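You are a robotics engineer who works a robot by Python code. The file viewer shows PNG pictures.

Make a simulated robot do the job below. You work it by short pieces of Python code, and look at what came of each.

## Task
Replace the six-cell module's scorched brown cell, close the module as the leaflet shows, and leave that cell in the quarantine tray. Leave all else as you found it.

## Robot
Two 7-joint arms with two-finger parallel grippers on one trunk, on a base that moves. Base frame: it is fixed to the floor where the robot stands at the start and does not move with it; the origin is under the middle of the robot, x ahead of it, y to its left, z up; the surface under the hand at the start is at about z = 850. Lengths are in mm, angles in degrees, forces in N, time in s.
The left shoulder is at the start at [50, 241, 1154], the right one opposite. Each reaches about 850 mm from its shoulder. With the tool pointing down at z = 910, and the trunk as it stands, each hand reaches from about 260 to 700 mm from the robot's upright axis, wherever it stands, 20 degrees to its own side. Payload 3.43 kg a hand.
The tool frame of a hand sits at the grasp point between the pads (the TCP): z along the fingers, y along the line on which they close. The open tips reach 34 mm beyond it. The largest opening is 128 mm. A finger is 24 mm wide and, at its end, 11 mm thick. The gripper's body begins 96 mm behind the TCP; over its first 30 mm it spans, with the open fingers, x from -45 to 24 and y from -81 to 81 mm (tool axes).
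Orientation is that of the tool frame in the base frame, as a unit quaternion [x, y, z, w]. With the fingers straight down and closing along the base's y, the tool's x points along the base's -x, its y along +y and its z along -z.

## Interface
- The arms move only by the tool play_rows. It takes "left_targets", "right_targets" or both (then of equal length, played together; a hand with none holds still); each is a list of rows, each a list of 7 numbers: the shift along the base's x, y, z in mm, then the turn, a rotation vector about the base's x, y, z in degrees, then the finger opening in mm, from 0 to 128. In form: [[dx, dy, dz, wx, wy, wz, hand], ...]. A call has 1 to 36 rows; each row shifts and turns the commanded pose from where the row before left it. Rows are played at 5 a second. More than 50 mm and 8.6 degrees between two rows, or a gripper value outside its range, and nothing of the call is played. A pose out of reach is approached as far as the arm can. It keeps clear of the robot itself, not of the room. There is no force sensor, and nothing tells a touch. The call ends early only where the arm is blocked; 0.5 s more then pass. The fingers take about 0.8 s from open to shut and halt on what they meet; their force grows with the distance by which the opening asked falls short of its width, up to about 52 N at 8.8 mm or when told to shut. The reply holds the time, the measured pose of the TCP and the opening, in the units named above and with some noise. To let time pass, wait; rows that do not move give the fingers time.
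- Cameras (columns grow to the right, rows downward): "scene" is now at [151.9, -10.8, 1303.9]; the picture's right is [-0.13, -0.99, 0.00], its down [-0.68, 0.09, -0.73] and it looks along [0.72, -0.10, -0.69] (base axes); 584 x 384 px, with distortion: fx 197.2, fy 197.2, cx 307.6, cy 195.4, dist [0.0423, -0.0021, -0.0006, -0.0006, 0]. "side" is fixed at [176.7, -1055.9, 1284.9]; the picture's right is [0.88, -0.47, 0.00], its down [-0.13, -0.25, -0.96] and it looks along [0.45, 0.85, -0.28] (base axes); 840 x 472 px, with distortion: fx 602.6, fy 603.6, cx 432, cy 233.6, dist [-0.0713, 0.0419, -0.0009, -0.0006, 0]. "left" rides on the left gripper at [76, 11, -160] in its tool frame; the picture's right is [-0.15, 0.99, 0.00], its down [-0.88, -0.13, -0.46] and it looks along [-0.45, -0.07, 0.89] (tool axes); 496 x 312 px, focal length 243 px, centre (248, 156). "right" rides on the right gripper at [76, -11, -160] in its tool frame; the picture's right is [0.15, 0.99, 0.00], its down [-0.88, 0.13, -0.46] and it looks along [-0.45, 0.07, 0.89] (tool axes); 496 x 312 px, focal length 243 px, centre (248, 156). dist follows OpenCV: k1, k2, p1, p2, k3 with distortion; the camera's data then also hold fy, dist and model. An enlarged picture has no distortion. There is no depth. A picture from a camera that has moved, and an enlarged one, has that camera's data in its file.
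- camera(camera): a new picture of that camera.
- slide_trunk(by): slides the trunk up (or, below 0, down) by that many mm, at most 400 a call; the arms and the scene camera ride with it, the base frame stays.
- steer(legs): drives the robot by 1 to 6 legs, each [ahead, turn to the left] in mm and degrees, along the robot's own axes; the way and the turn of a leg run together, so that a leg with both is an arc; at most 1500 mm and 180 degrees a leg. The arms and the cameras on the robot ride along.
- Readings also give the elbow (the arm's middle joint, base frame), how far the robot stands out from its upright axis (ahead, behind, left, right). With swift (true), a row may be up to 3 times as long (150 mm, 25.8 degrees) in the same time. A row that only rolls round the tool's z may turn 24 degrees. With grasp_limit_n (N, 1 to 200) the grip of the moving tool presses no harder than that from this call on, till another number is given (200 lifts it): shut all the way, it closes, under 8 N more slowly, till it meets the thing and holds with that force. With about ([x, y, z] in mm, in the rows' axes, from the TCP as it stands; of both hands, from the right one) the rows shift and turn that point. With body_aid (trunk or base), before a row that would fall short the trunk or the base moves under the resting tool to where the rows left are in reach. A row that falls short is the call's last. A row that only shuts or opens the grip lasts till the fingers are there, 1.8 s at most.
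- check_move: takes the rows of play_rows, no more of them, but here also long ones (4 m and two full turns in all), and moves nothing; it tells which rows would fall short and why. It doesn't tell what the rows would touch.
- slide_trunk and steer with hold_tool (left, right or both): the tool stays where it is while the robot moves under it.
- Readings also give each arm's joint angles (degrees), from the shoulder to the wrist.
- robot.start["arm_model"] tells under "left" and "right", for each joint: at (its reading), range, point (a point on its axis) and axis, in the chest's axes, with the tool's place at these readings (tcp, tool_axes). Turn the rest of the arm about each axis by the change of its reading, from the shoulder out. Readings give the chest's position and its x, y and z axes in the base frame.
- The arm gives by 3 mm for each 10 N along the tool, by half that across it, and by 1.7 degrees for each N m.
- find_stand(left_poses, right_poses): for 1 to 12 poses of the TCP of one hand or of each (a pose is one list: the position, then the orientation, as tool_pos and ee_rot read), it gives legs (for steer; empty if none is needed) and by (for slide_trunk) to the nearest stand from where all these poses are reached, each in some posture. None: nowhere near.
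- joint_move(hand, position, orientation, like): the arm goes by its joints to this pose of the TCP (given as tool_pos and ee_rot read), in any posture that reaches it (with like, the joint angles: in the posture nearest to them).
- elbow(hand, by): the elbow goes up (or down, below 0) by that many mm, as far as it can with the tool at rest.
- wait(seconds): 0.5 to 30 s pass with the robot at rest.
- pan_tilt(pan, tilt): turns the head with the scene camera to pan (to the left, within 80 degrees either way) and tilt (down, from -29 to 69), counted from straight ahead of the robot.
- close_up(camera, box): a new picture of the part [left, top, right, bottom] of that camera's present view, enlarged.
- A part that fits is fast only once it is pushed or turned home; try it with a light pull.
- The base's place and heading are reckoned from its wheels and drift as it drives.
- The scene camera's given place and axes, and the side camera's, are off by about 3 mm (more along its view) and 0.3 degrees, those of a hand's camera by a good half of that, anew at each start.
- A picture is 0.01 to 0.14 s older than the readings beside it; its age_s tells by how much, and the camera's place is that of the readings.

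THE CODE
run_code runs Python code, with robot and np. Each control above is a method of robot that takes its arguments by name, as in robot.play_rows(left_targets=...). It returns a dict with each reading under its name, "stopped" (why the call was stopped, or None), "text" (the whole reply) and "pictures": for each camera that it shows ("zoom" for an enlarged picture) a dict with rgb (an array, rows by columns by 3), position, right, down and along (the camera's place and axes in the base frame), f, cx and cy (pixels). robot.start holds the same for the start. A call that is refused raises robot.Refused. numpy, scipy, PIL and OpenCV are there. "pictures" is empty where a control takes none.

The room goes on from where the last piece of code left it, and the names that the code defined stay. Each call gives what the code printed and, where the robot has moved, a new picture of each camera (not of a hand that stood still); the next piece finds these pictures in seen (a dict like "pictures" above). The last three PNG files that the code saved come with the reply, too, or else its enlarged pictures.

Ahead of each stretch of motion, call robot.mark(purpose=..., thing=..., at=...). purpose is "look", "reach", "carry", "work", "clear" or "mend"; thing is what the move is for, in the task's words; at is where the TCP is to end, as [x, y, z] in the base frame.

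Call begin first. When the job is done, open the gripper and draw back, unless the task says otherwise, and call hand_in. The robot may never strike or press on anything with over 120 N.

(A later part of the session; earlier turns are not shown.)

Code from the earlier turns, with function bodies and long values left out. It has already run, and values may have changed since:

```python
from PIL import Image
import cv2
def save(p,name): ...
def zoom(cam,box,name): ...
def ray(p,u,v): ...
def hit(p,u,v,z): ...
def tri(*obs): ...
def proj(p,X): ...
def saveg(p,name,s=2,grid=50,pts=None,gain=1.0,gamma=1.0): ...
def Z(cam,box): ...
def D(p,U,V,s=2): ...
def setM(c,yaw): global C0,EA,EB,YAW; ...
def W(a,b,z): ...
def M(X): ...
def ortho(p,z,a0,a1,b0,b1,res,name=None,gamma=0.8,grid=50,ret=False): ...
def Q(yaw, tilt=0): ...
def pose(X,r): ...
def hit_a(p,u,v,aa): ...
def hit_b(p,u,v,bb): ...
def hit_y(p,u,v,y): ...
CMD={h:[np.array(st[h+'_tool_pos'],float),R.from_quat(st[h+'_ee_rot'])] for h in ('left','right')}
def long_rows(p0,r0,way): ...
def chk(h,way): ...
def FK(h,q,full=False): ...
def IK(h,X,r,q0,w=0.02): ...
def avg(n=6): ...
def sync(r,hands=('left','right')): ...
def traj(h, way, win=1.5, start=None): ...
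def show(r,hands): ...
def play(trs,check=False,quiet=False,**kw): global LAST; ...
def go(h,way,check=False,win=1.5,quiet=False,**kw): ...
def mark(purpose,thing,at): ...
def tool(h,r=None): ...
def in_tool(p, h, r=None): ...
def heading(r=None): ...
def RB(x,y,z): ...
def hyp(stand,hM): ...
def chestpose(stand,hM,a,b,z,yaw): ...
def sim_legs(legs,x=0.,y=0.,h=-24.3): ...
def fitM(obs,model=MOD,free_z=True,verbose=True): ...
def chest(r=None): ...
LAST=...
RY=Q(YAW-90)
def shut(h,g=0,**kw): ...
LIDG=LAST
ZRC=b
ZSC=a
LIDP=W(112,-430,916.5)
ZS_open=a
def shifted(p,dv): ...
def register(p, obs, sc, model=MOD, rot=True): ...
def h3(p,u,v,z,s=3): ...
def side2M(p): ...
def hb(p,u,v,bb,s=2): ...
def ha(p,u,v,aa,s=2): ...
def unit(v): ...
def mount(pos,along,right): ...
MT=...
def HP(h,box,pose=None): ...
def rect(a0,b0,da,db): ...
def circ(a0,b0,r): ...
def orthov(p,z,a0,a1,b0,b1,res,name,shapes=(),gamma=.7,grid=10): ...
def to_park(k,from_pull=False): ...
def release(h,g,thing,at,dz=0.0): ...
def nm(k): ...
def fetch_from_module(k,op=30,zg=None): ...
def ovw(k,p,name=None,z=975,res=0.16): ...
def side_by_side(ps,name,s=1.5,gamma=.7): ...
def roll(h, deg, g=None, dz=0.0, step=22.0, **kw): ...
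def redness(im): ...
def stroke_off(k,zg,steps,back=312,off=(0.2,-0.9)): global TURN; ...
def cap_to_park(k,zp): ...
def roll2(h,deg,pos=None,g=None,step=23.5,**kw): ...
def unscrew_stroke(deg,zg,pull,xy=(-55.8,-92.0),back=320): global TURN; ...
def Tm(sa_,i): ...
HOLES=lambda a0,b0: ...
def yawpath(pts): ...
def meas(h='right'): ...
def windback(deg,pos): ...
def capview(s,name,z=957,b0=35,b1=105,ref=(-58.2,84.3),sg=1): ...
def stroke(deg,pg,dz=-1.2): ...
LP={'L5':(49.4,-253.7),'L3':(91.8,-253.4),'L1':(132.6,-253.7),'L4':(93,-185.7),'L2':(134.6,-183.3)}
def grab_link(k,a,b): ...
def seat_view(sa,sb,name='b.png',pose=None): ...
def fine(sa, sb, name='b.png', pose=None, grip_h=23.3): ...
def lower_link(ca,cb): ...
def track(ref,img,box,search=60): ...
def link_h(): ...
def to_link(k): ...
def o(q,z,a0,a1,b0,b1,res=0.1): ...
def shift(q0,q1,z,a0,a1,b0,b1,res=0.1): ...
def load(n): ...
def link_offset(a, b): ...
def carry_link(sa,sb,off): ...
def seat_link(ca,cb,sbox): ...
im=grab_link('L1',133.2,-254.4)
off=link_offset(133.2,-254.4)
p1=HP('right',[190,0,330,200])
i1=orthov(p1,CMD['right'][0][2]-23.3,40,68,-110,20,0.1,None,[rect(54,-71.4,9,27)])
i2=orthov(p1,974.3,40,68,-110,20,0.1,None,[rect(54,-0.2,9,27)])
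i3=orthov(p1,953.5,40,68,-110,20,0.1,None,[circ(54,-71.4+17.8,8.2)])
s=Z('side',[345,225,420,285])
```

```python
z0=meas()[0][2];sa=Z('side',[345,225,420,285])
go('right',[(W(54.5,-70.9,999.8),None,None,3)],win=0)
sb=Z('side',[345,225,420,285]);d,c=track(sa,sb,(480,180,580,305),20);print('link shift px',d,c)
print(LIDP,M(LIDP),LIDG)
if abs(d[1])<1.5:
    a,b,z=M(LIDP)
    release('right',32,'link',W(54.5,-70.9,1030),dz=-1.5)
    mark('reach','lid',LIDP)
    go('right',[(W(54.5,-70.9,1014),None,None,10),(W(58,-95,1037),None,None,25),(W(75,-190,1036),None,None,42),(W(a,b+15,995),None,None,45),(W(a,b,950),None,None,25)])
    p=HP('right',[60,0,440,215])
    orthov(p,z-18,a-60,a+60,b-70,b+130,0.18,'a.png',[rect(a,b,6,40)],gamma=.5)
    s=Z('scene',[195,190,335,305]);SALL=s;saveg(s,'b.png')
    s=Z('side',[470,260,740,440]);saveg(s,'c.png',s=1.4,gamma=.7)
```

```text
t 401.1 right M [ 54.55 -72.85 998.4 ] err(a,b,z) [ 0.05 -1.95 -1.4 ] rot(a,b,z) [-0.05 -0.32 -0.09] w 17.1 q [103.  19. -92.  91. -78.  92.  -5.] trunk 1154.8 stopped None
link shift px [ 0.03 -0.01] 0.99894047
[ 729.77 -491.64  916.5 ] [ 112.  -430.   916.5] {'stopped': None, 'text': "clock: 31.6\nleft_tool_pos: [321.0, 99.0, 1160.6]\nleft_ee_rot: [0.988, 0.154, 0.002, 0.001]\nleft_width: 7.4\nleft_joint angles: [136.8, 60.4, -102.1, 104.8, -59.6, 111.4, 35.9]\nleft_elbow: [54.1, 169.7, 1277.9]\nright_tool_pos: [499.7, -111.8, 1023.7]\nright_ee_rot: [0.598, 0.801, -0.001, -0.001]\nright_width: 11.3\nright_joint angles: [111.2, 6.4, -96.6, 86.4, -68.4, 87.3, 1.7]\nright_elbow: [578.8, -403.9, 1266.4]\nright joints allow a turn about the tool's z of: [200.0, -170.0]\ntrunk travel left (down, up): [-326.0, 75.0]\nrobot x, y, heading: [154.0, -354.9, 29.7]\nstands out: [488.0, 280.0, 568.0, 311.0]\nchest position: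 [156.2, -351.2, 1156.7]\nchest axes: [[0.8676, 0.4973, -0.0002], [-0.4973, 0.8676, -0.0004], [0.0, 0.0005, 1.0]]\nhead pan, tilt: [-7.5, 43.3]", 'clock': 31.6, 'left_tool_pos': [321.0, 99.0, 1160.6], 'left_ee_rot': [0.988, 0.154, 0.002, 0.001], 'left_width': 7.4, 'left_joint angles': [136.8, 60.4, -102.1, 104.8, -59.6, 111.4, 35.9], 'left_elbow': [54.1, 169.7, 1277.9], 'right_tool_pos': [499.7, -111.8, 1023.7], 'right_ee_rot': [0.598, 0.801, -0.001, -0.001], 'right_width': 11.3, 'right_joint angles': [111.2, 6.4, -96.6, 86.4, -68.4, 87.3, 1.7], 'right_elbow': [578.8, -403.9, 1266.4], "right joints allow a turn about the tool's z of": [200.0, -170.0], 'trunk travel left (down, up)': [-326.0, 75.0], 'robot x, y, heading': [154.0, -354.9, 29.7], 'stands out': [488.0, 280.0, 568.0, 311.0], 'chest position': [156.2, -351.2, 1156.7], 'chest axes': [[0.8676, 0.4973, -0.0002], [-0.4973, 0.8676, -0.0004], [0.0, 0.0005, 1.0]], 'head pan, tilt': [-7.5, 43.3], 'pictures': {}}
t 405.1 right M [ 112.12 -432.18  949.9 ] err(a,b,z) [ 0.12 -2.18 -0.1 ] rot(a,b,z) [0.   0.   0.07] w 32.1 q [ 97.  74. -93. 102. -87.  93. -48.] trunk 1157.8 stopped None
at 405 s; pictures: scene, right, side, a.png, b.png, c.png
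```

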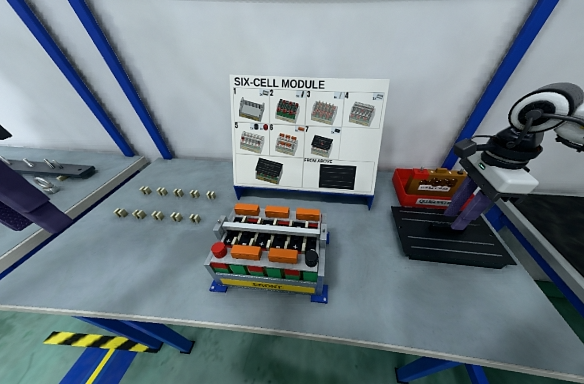

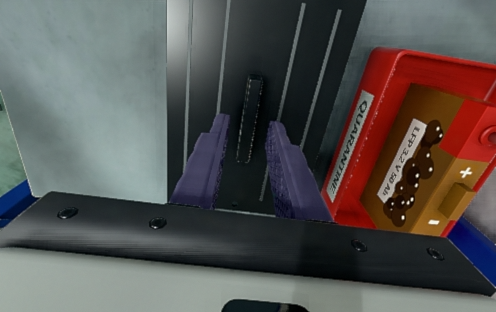

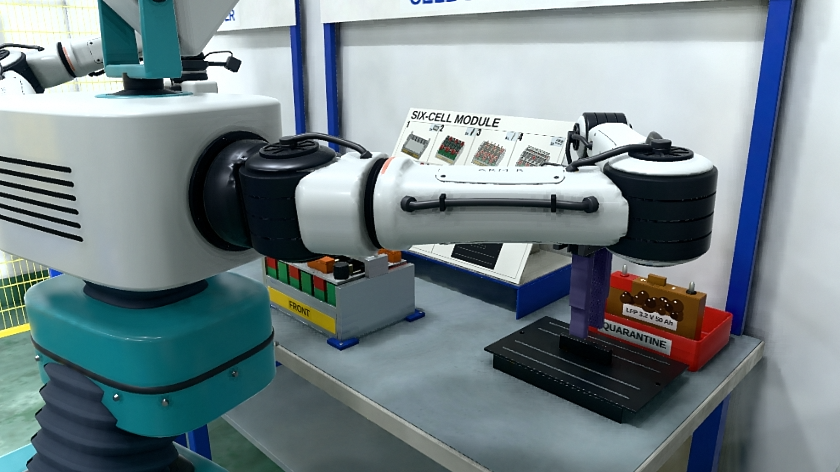

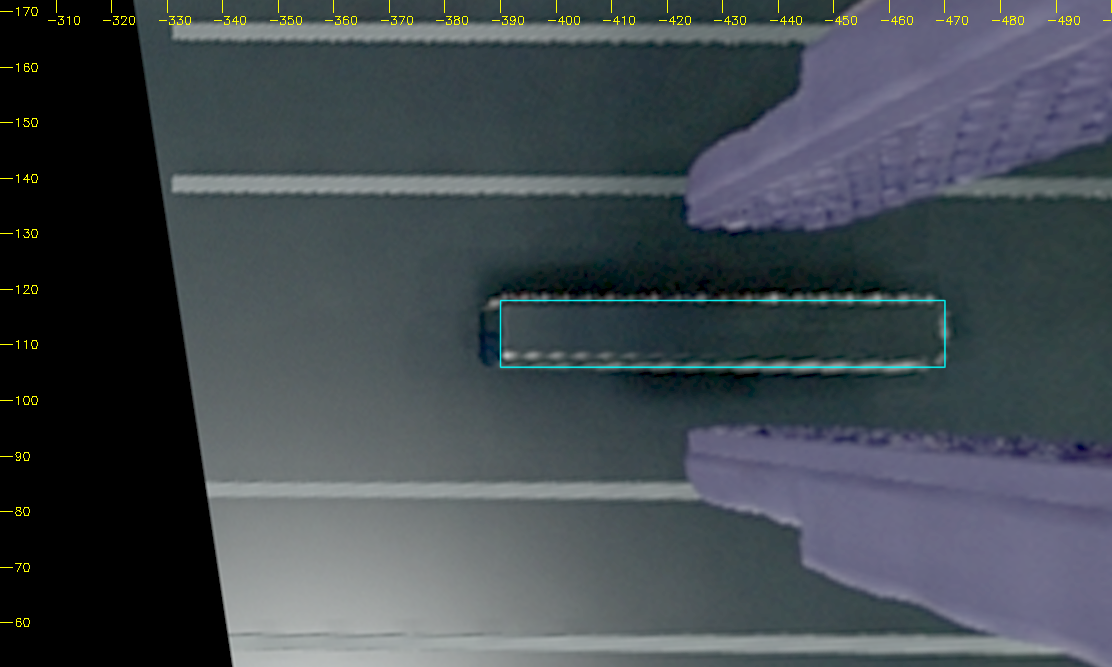

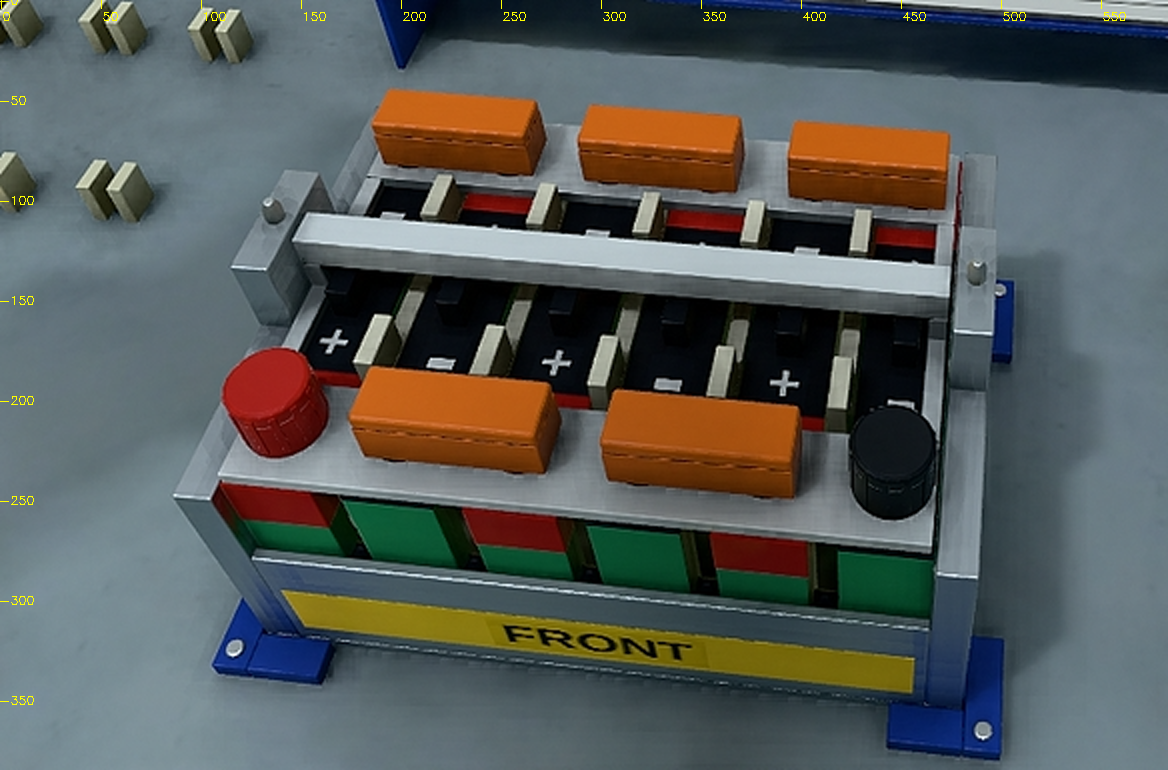

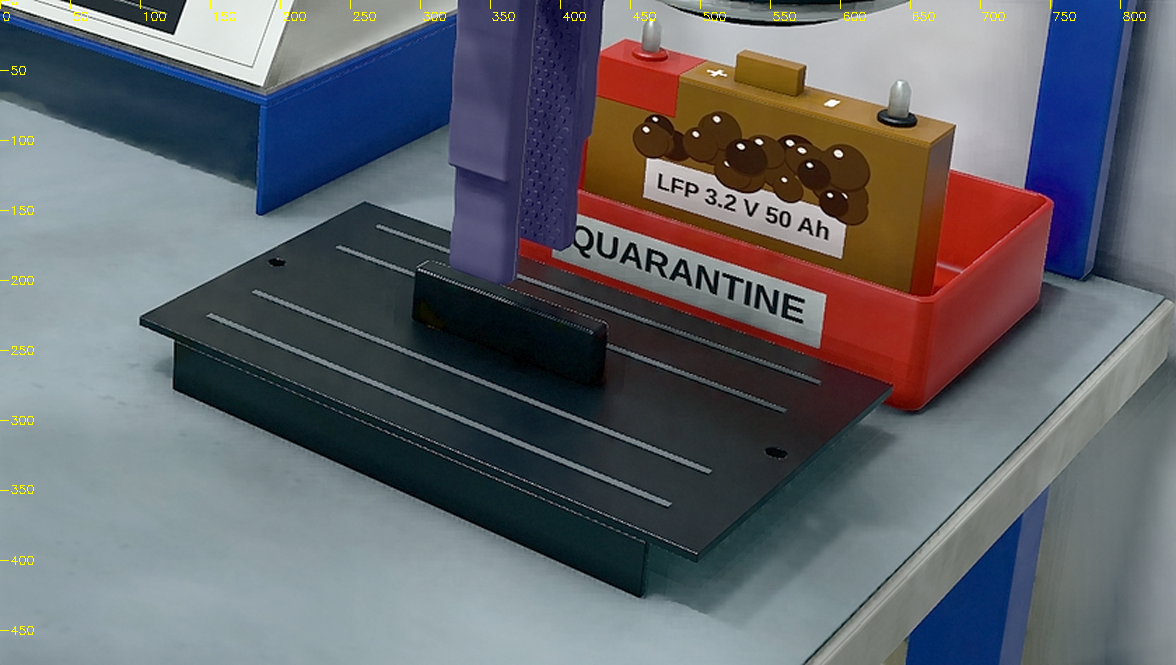

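```python
regs={'sep f1':(961,-35,-20,63,74),'sep f3':(961,-35,-20,-9,2),'sep f5':(961,-35,-20,-81,-70),'sep r1':(961,20,36,63,74),'sep r3':(961,20,36,-9,2),'sep r5':(961,20,36,-81,-70),
 'L5':(975,-72,-60,50,60),'L4':(975,-72,-60,-20,-10),'L3':(975,54,68,84,98),'L2':(975,54,68,12,28),'L1':(975,54,68,-60,-44),
 'L3r':(975,54,68,34,46),'L2r':(975,54,68,-38,-26),'L1r':(975,54,68,-104,-96)}
for k,v in regs.items(): print('  ',k,shift(ZS_open,SALL,*v))
ims=[orthov(q,975,-85,75,-125,105,0.25,None,[],gamma=.7) for q in (ZS_open,SALL)]
Image.fromarray(np.vstack(ims)).save('c.png')
go('right',[(W(112.3,-430.3,918),None,None,11)],quiet=True)
shut('right')
p=HP('right',[100,0,450,220]);LIDH=p
side_by_side([ZRC,p],'a.png',1.6,.5)
```

```text
sep f1 [0.23 0.03 1.  ]
   sep f3 [0.12 0.05 0.97]
   sep f5 [0.09 0.07 0.99]
   sep r1 [ 0.09 -0.01  0.99]
   sep r3 [ 0.11 -0.03  0.96]
   sep r5 [0.11 0.03 0.99]
   L5 [0.19 0.03 0.93]
   L4 [0.21 0.08 0.98]
   L3 [0.91 0.39 0.87]
   L2 [-0.13  0.14  0.6 ]
   L1 [ 0.68 -0.21  0.38]
   L3r [0.24 0.03 0.93]
   L2r [-0.33 -0.09  0.9 ]
   L1r [-0.19 -0.1   0.54]
t 407.3 right M [ 112.71 -432.67  917.  ] err(a,b,z) [ 0.41 -2.37 -1.  ] rot(a,b,z) [-0.16  0.02  0.07] w 11.4 q [ 93.  74. -95. 102. -90.  88. -48.] trunk 1157.8 stopped None
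at 407 s; pictures: scene, right, side, c.png, a.png
```

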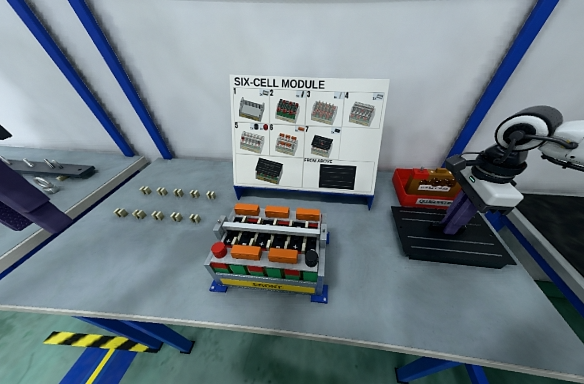

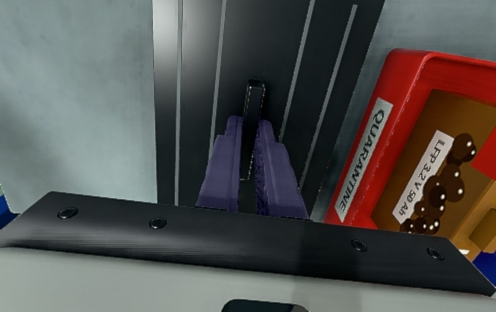

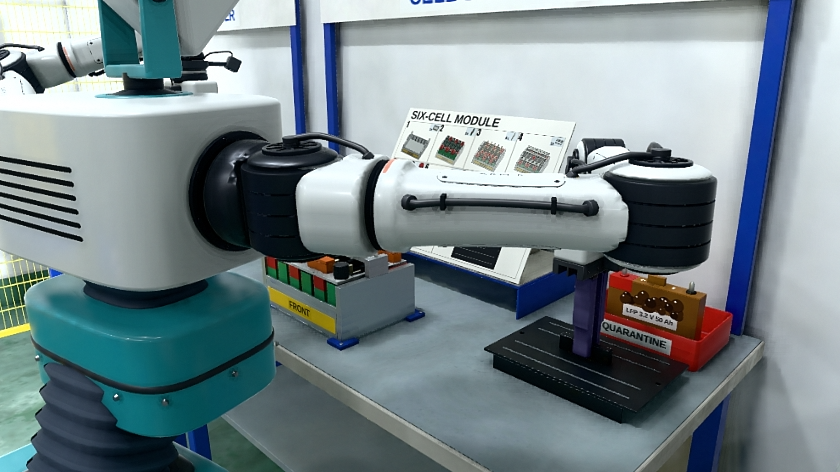

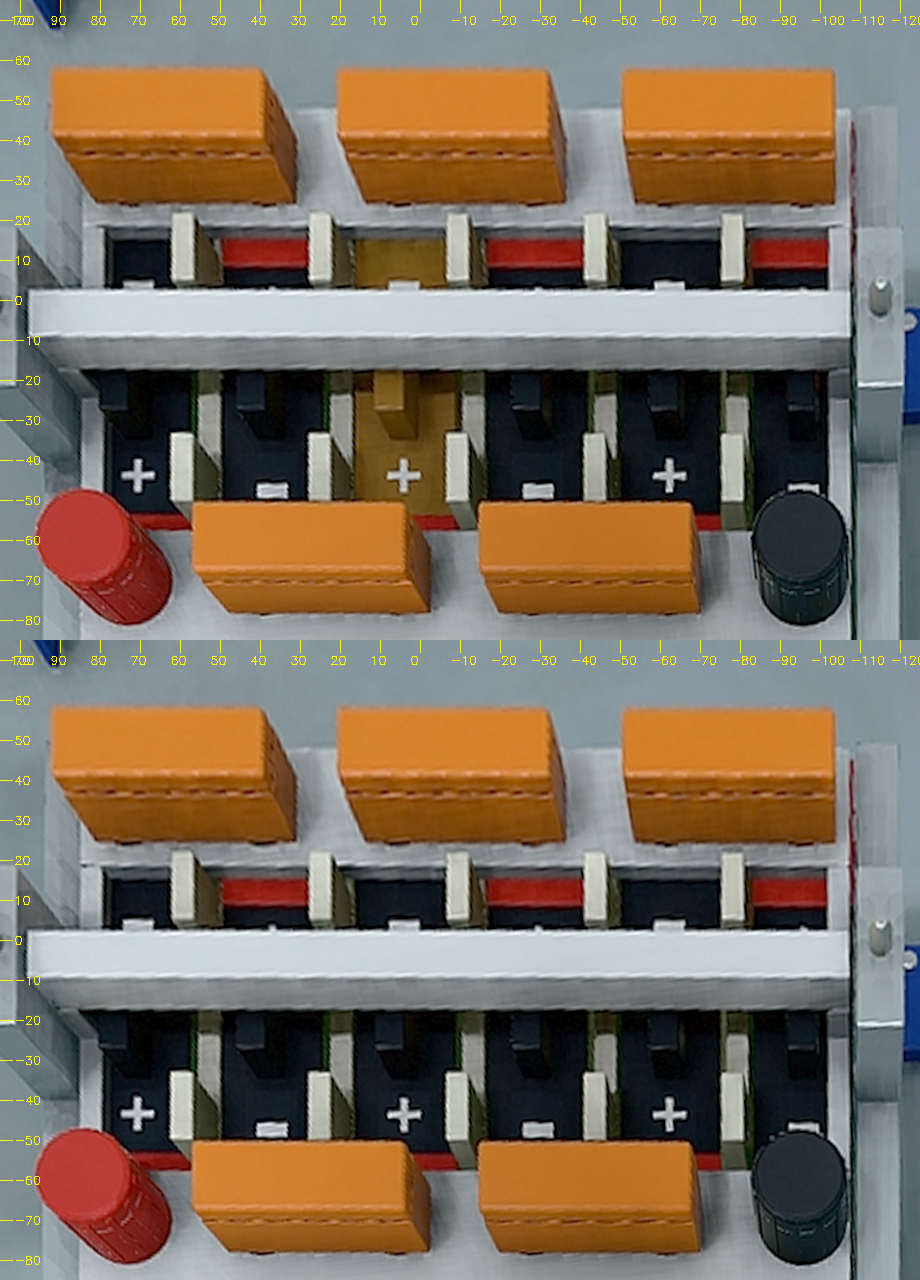

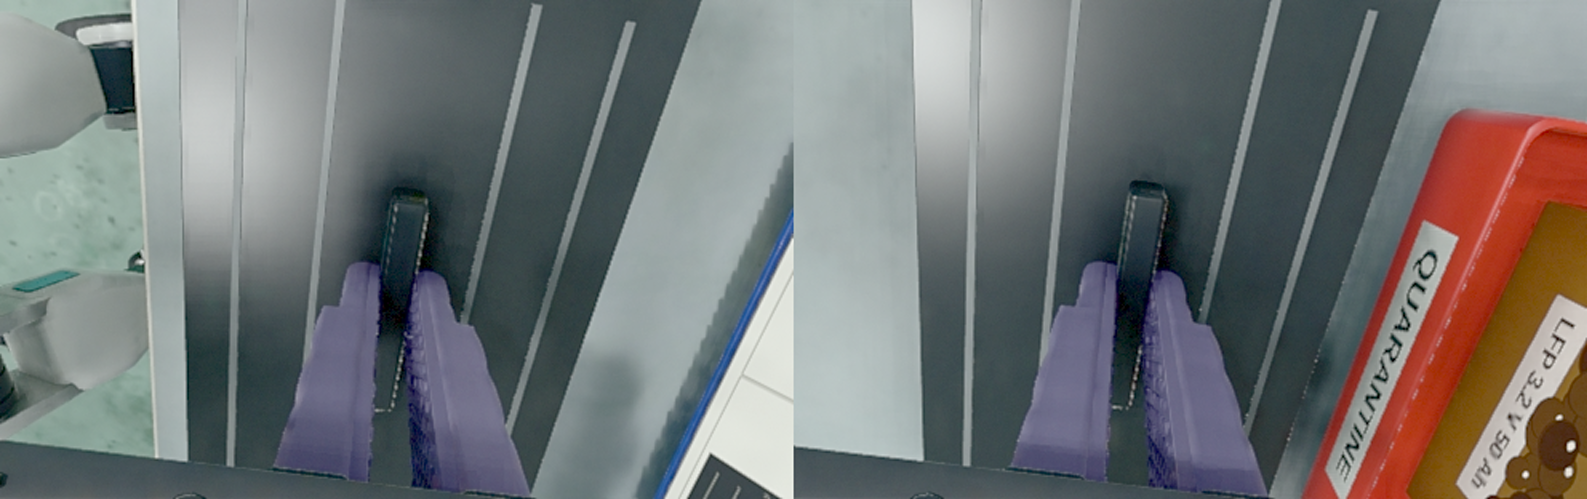

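```python
def oc(q,z,a0,a1,b0,b1,res=0.1):
    im=ortho(q,z,a0,a1,b0,b1,res,None,1.0,0,True).astype('float32');return (im[...,0]-im[...,2])/(im[...,0]+im[...,2]+1)
def shiftc(q0,q1,z,a0,a1,b0,b1,res=0.1):
    A=oc(q0,z,a0,a1,b0,b1,res);B=oc(q1,z,a0,a1,b0,b1,res);w=np.eye(2,3,dtype='float32')
    cc,w=cv2.findTransformECC(A,B,w,cv2.MOTION_TRANSLATION,(3,200,1e-6),None,5)
    return np.round([-w[1,2]*res,-w[0,2]*res,cc],2)
for k,v in {'L3':(975,20,64,26,97),'L2':(975,20,64,-42,26),'L1':(975,20,64,-106,-44),'L5':(975,-82,-58,-8,59),'L4':(975,-82,-58,-76,-9)}.items(): print(k,shiftc(ZS_open,SALL,*v))
def repose(p,pose):
    p=dict(p);t,Rt=pose;m=MT['right'];p['position']=t+Rt.apply(m['position'])
    for k in('right','down','along'): p[k]=Rt.apply(m[k])
    return p
vp=(W(0,0,1024),RY)
A_=repose(ZRC,vp);B_=repose(LIDH,vp)
ims=[orthov(q,982,-90,90,-70,110,0.2,None,[rect(0,0,82,120)],gamma=.5) for q in (A_,B_)]
Image.fromarray(np.hstack(ims)).save('a.png')
p=HP('right',[200,50,310,200],vp)
orthov(p,1006,-15,15,-50,50,0.08,'b.png',[rect(0,0,6,40)],gamma=.45)
```

```text
L3 [0.35 0.06 0.99]
L2 [0.28 0.03 0.99]
L1 [0.23 0.01 0.99]
L5 [0.21 0.03 0.99]
L4 [0.16 0.02 1.  ]
at 407 s; pictures: a.png, b.png
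```

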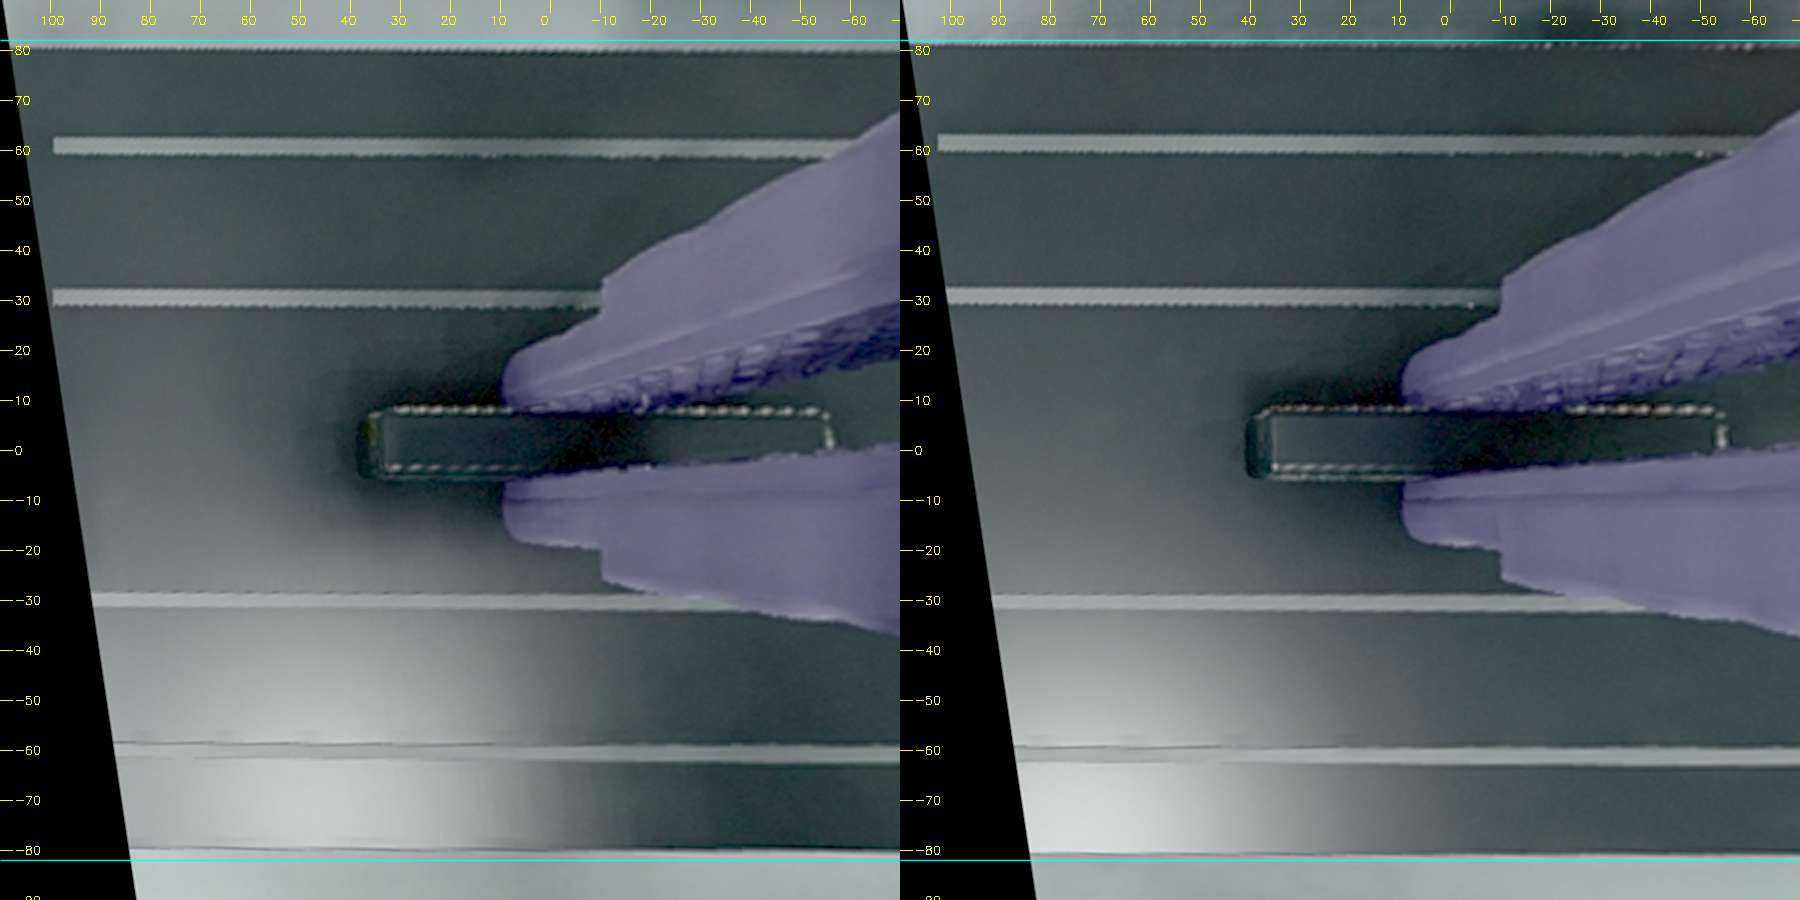

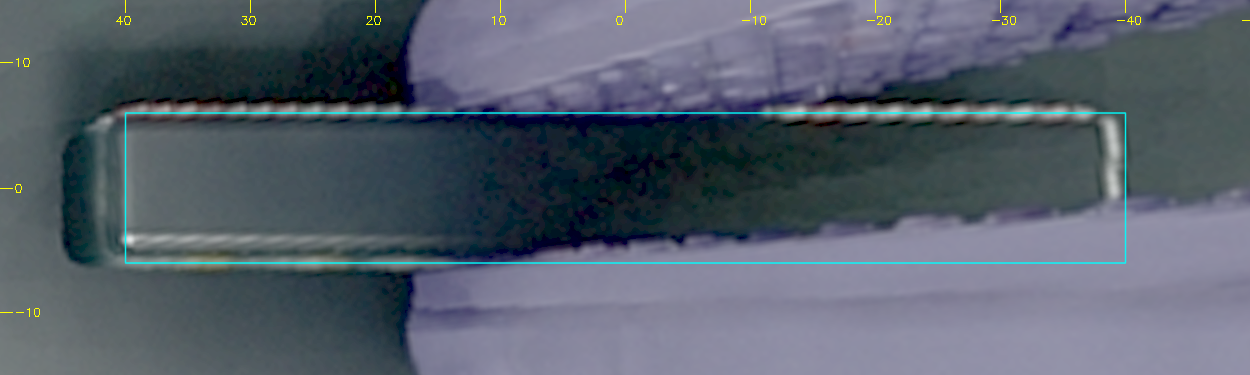

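```python
LA,LB=-1.2,-2.8
WAY=[(W(112.3,-430.3,945),None,None,14),(W(88,-405,1025),None,None,32),(W(50,-300,1072),None,None,38),(W(4,-40,1072),None,None,40),(W(LA,LB,1062),None,None,16),(W(LA,LB,1050),None,None,6)]
go('right',WAY,check=True)
mark('carry','lid',W(LA,LB,1022))
go('right',WAY)
s=Z('scene',[185,180,345,305]);saveg(s,'a.png',gamma=.6)
sd=Z('side',[300,215,440,320]);saveg(sd,'b.png',s=1.4,gamma=.6)
p=HP('right',[100,0,450,220]);print(track(LIDH,p,(200,100,300,160),20), track(LIDH,p,(320,5,400,60),20))
```

```text
21 rows; every row is in reach
t 411.9 right M [  -1.66   -4.77 1051.3 ] err(a,b,z) [-0.46 -1.97  1.3 ] rot(a,b,z) [-0.16  0.02  0.07] w 11.4 q [109.   7. -89.  86. -71.  94.   3.] trunk 1157.3 stopped None
(array([ 0.02, -0.06]), np.float32(0.9138381)) (array([0.04, 0.11]), np.float32(0.989224))
at 412 s; pictures: scene, right, side, a.png, b.png
```

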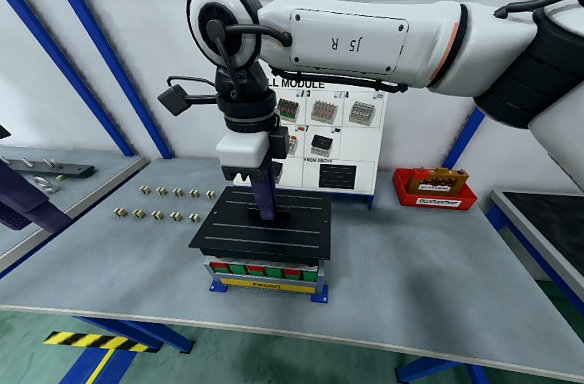

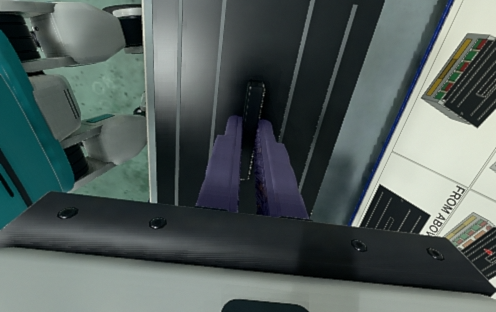

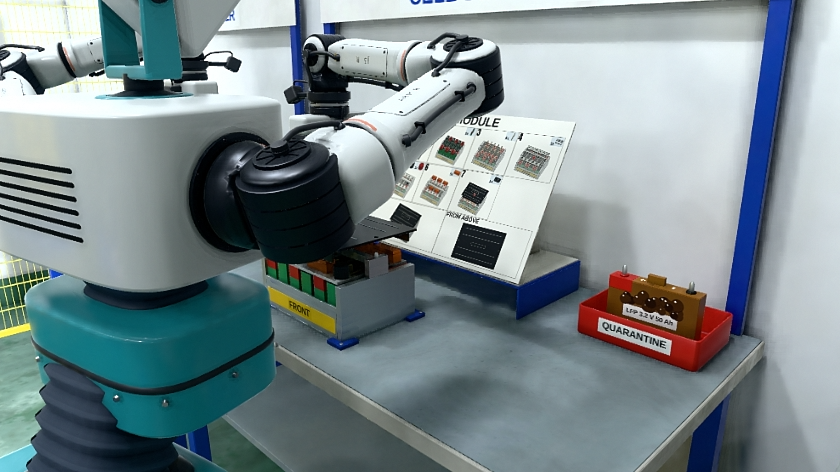

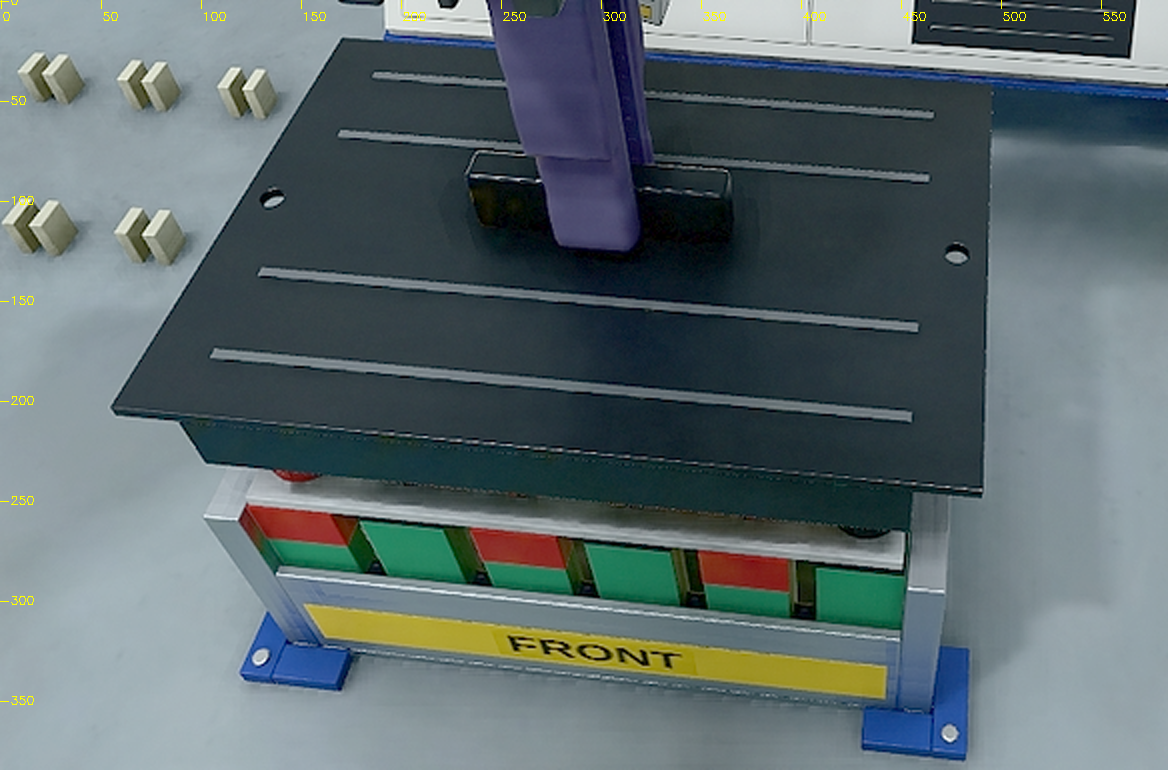

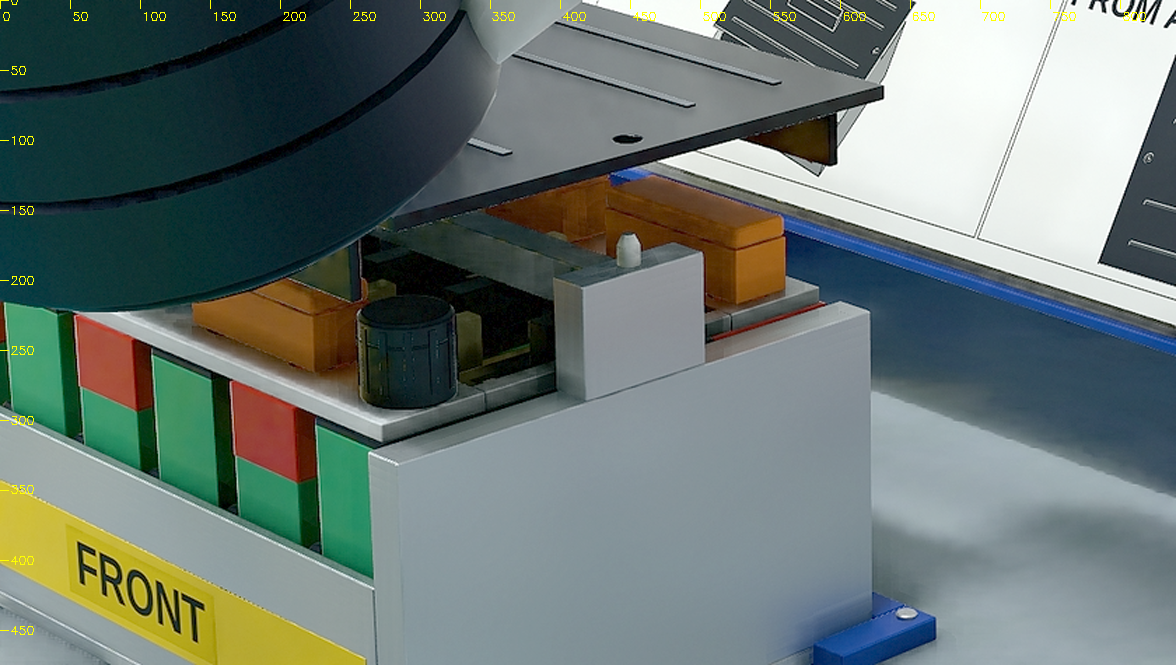

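```python
def lidcheck(name='a.png'):
    sR=Z('scene',[305,205,340,245]);sL=Z('scene',[195,200,230,240]);sd=Z('side',[360,230,395,270])
    out=[]
    for q,b0 in ((sL,106),(sR,-115)):
        row=[orthov(q,zl,-16,8,b0-12,b0+12,0.06,None,[circ(-3.5,b0,4)],gamma=.45,grid=5),orthov(SALL,987,-16,8,b0-12,b0+12,0.06,None,[circ(-3.5,b0,2)],gamma=.7,grid=5)]
        out.append(np.vstack(row))
    Image.fromarray(np.hstack(out)).save(name);saveg(sd,'b.png',s=1.2,gamma=.5)
    return sL,sR,sd
zl=1010.6
sL,sR,sd=lidcheck()
```

```text
at 412 s; pictures: a.png, b.png
```

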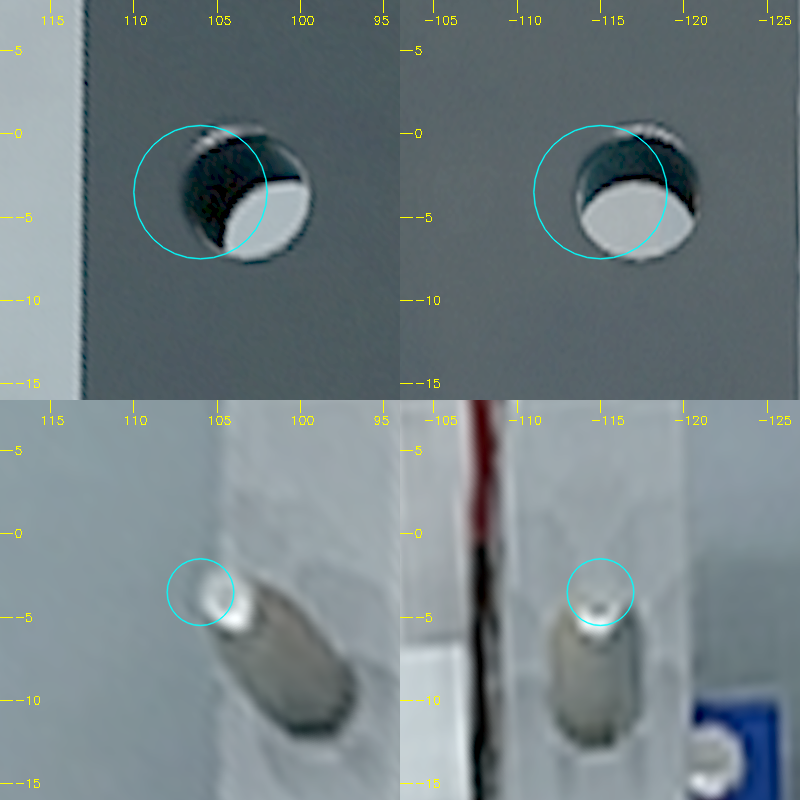

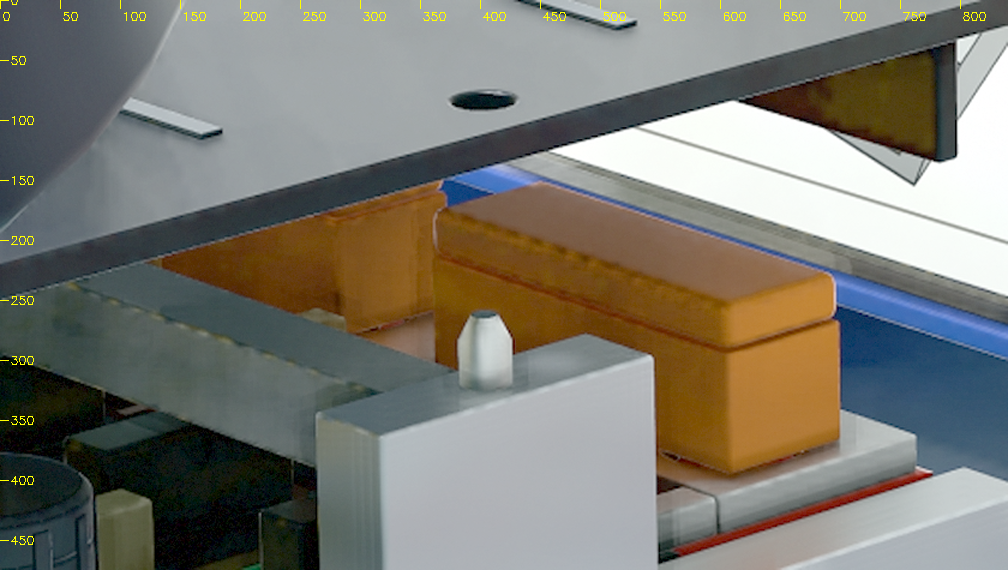

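```python
LA,LB=-0.5,-1.2
go('right',[(W(LA,LB,1034),None,None,4.1)],win=0.5)
zl=995.6
sL,sR,sd=lidcheck()
```

```text
t 413.1 right M [   0.37   -3.18 1034.2 ] err(a,b,z) [ 0.87 -1.98  0.2 ] rot(a,b,z) [-0.07  0.09 -0.09] w 11.4 q [108.   7. -90.  86. -73.  93.   3.] trunk 1157.3 stopped None
at 413 s; pictures: scene, right, side, a.png, b.png
```

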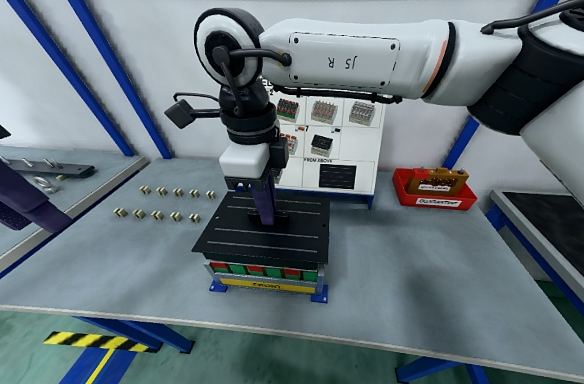

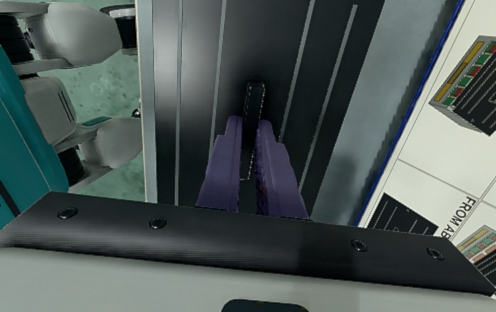

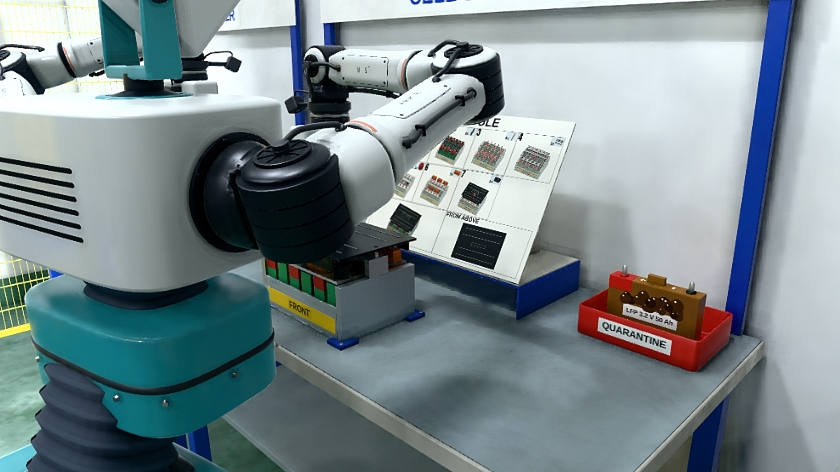

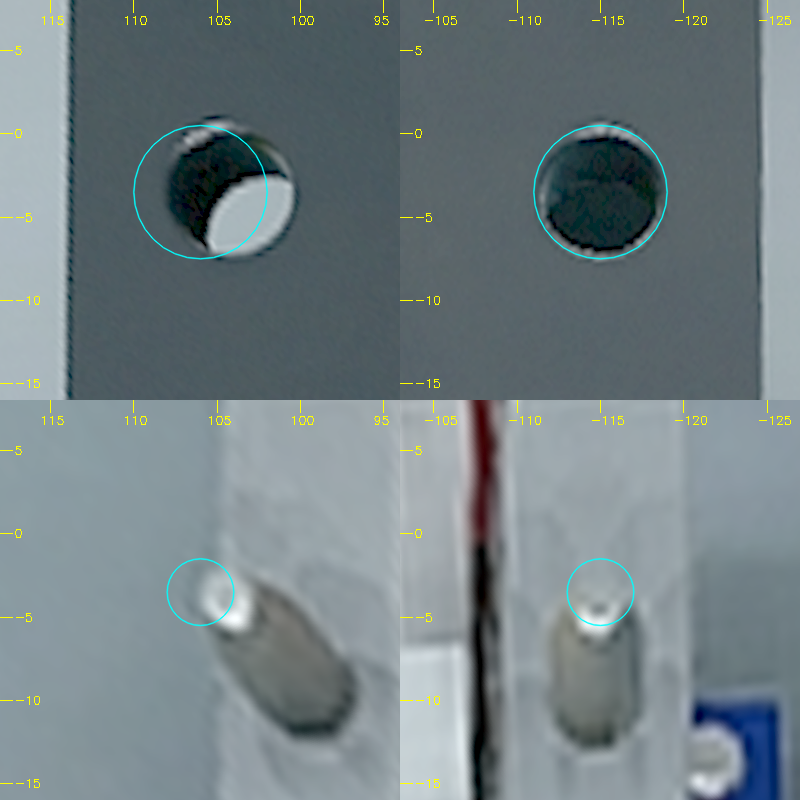

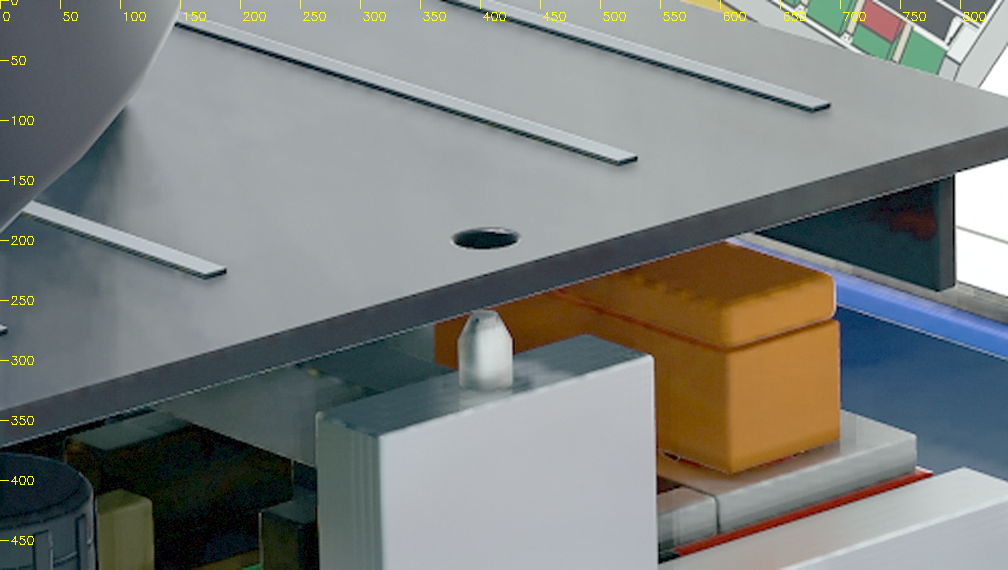

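```python
LA,LB=-0.8,-1.2
go('right',[(W(LA,LB,1026),None,None,2.7)],win=0)
if meas()[0][2]-1026<3:
    mark('work','lid',W(LA,LB,1022))
    go('right',[(W(LA,LB,1016.5),None,None,2.4)],win=0)
zl=982
sL,sR,sd=lidcheck();SD0=sd
s=Z('scene',[185,180,345,305])
ims=[orthov(q,982,-125,90,-135,125,0.3,None,[],gamma=.5) for q in (ZSC,s)]
Image.fromarray(np.hstack(ims)).save('c.png')
```

```text
t 414.7 right M [  -1.08   -2.44 1026.5 ] err(a,b,z) [-0.28 -1.24  0.5 ] rot(a,b,z) [-0.09 -0.07 -0.09] w 11.4 q [107.   7. -91.  87. -73.  92.   4.] trunk 1157.3 stopped None
t 415.8 right M [   0.13   -2.58 1022.9 ] err(a,b,z) [ 0.93 -1.38  6.4 ] rot(a,b,z) [ 0.    0.   -0.09] w 11.4 q [106.   7. -91.  87. -74.  92.   4.] trunk 1156.6 stopped None
at 416 s; pictures: scene, right, side, a.png, b.png, c.png
```

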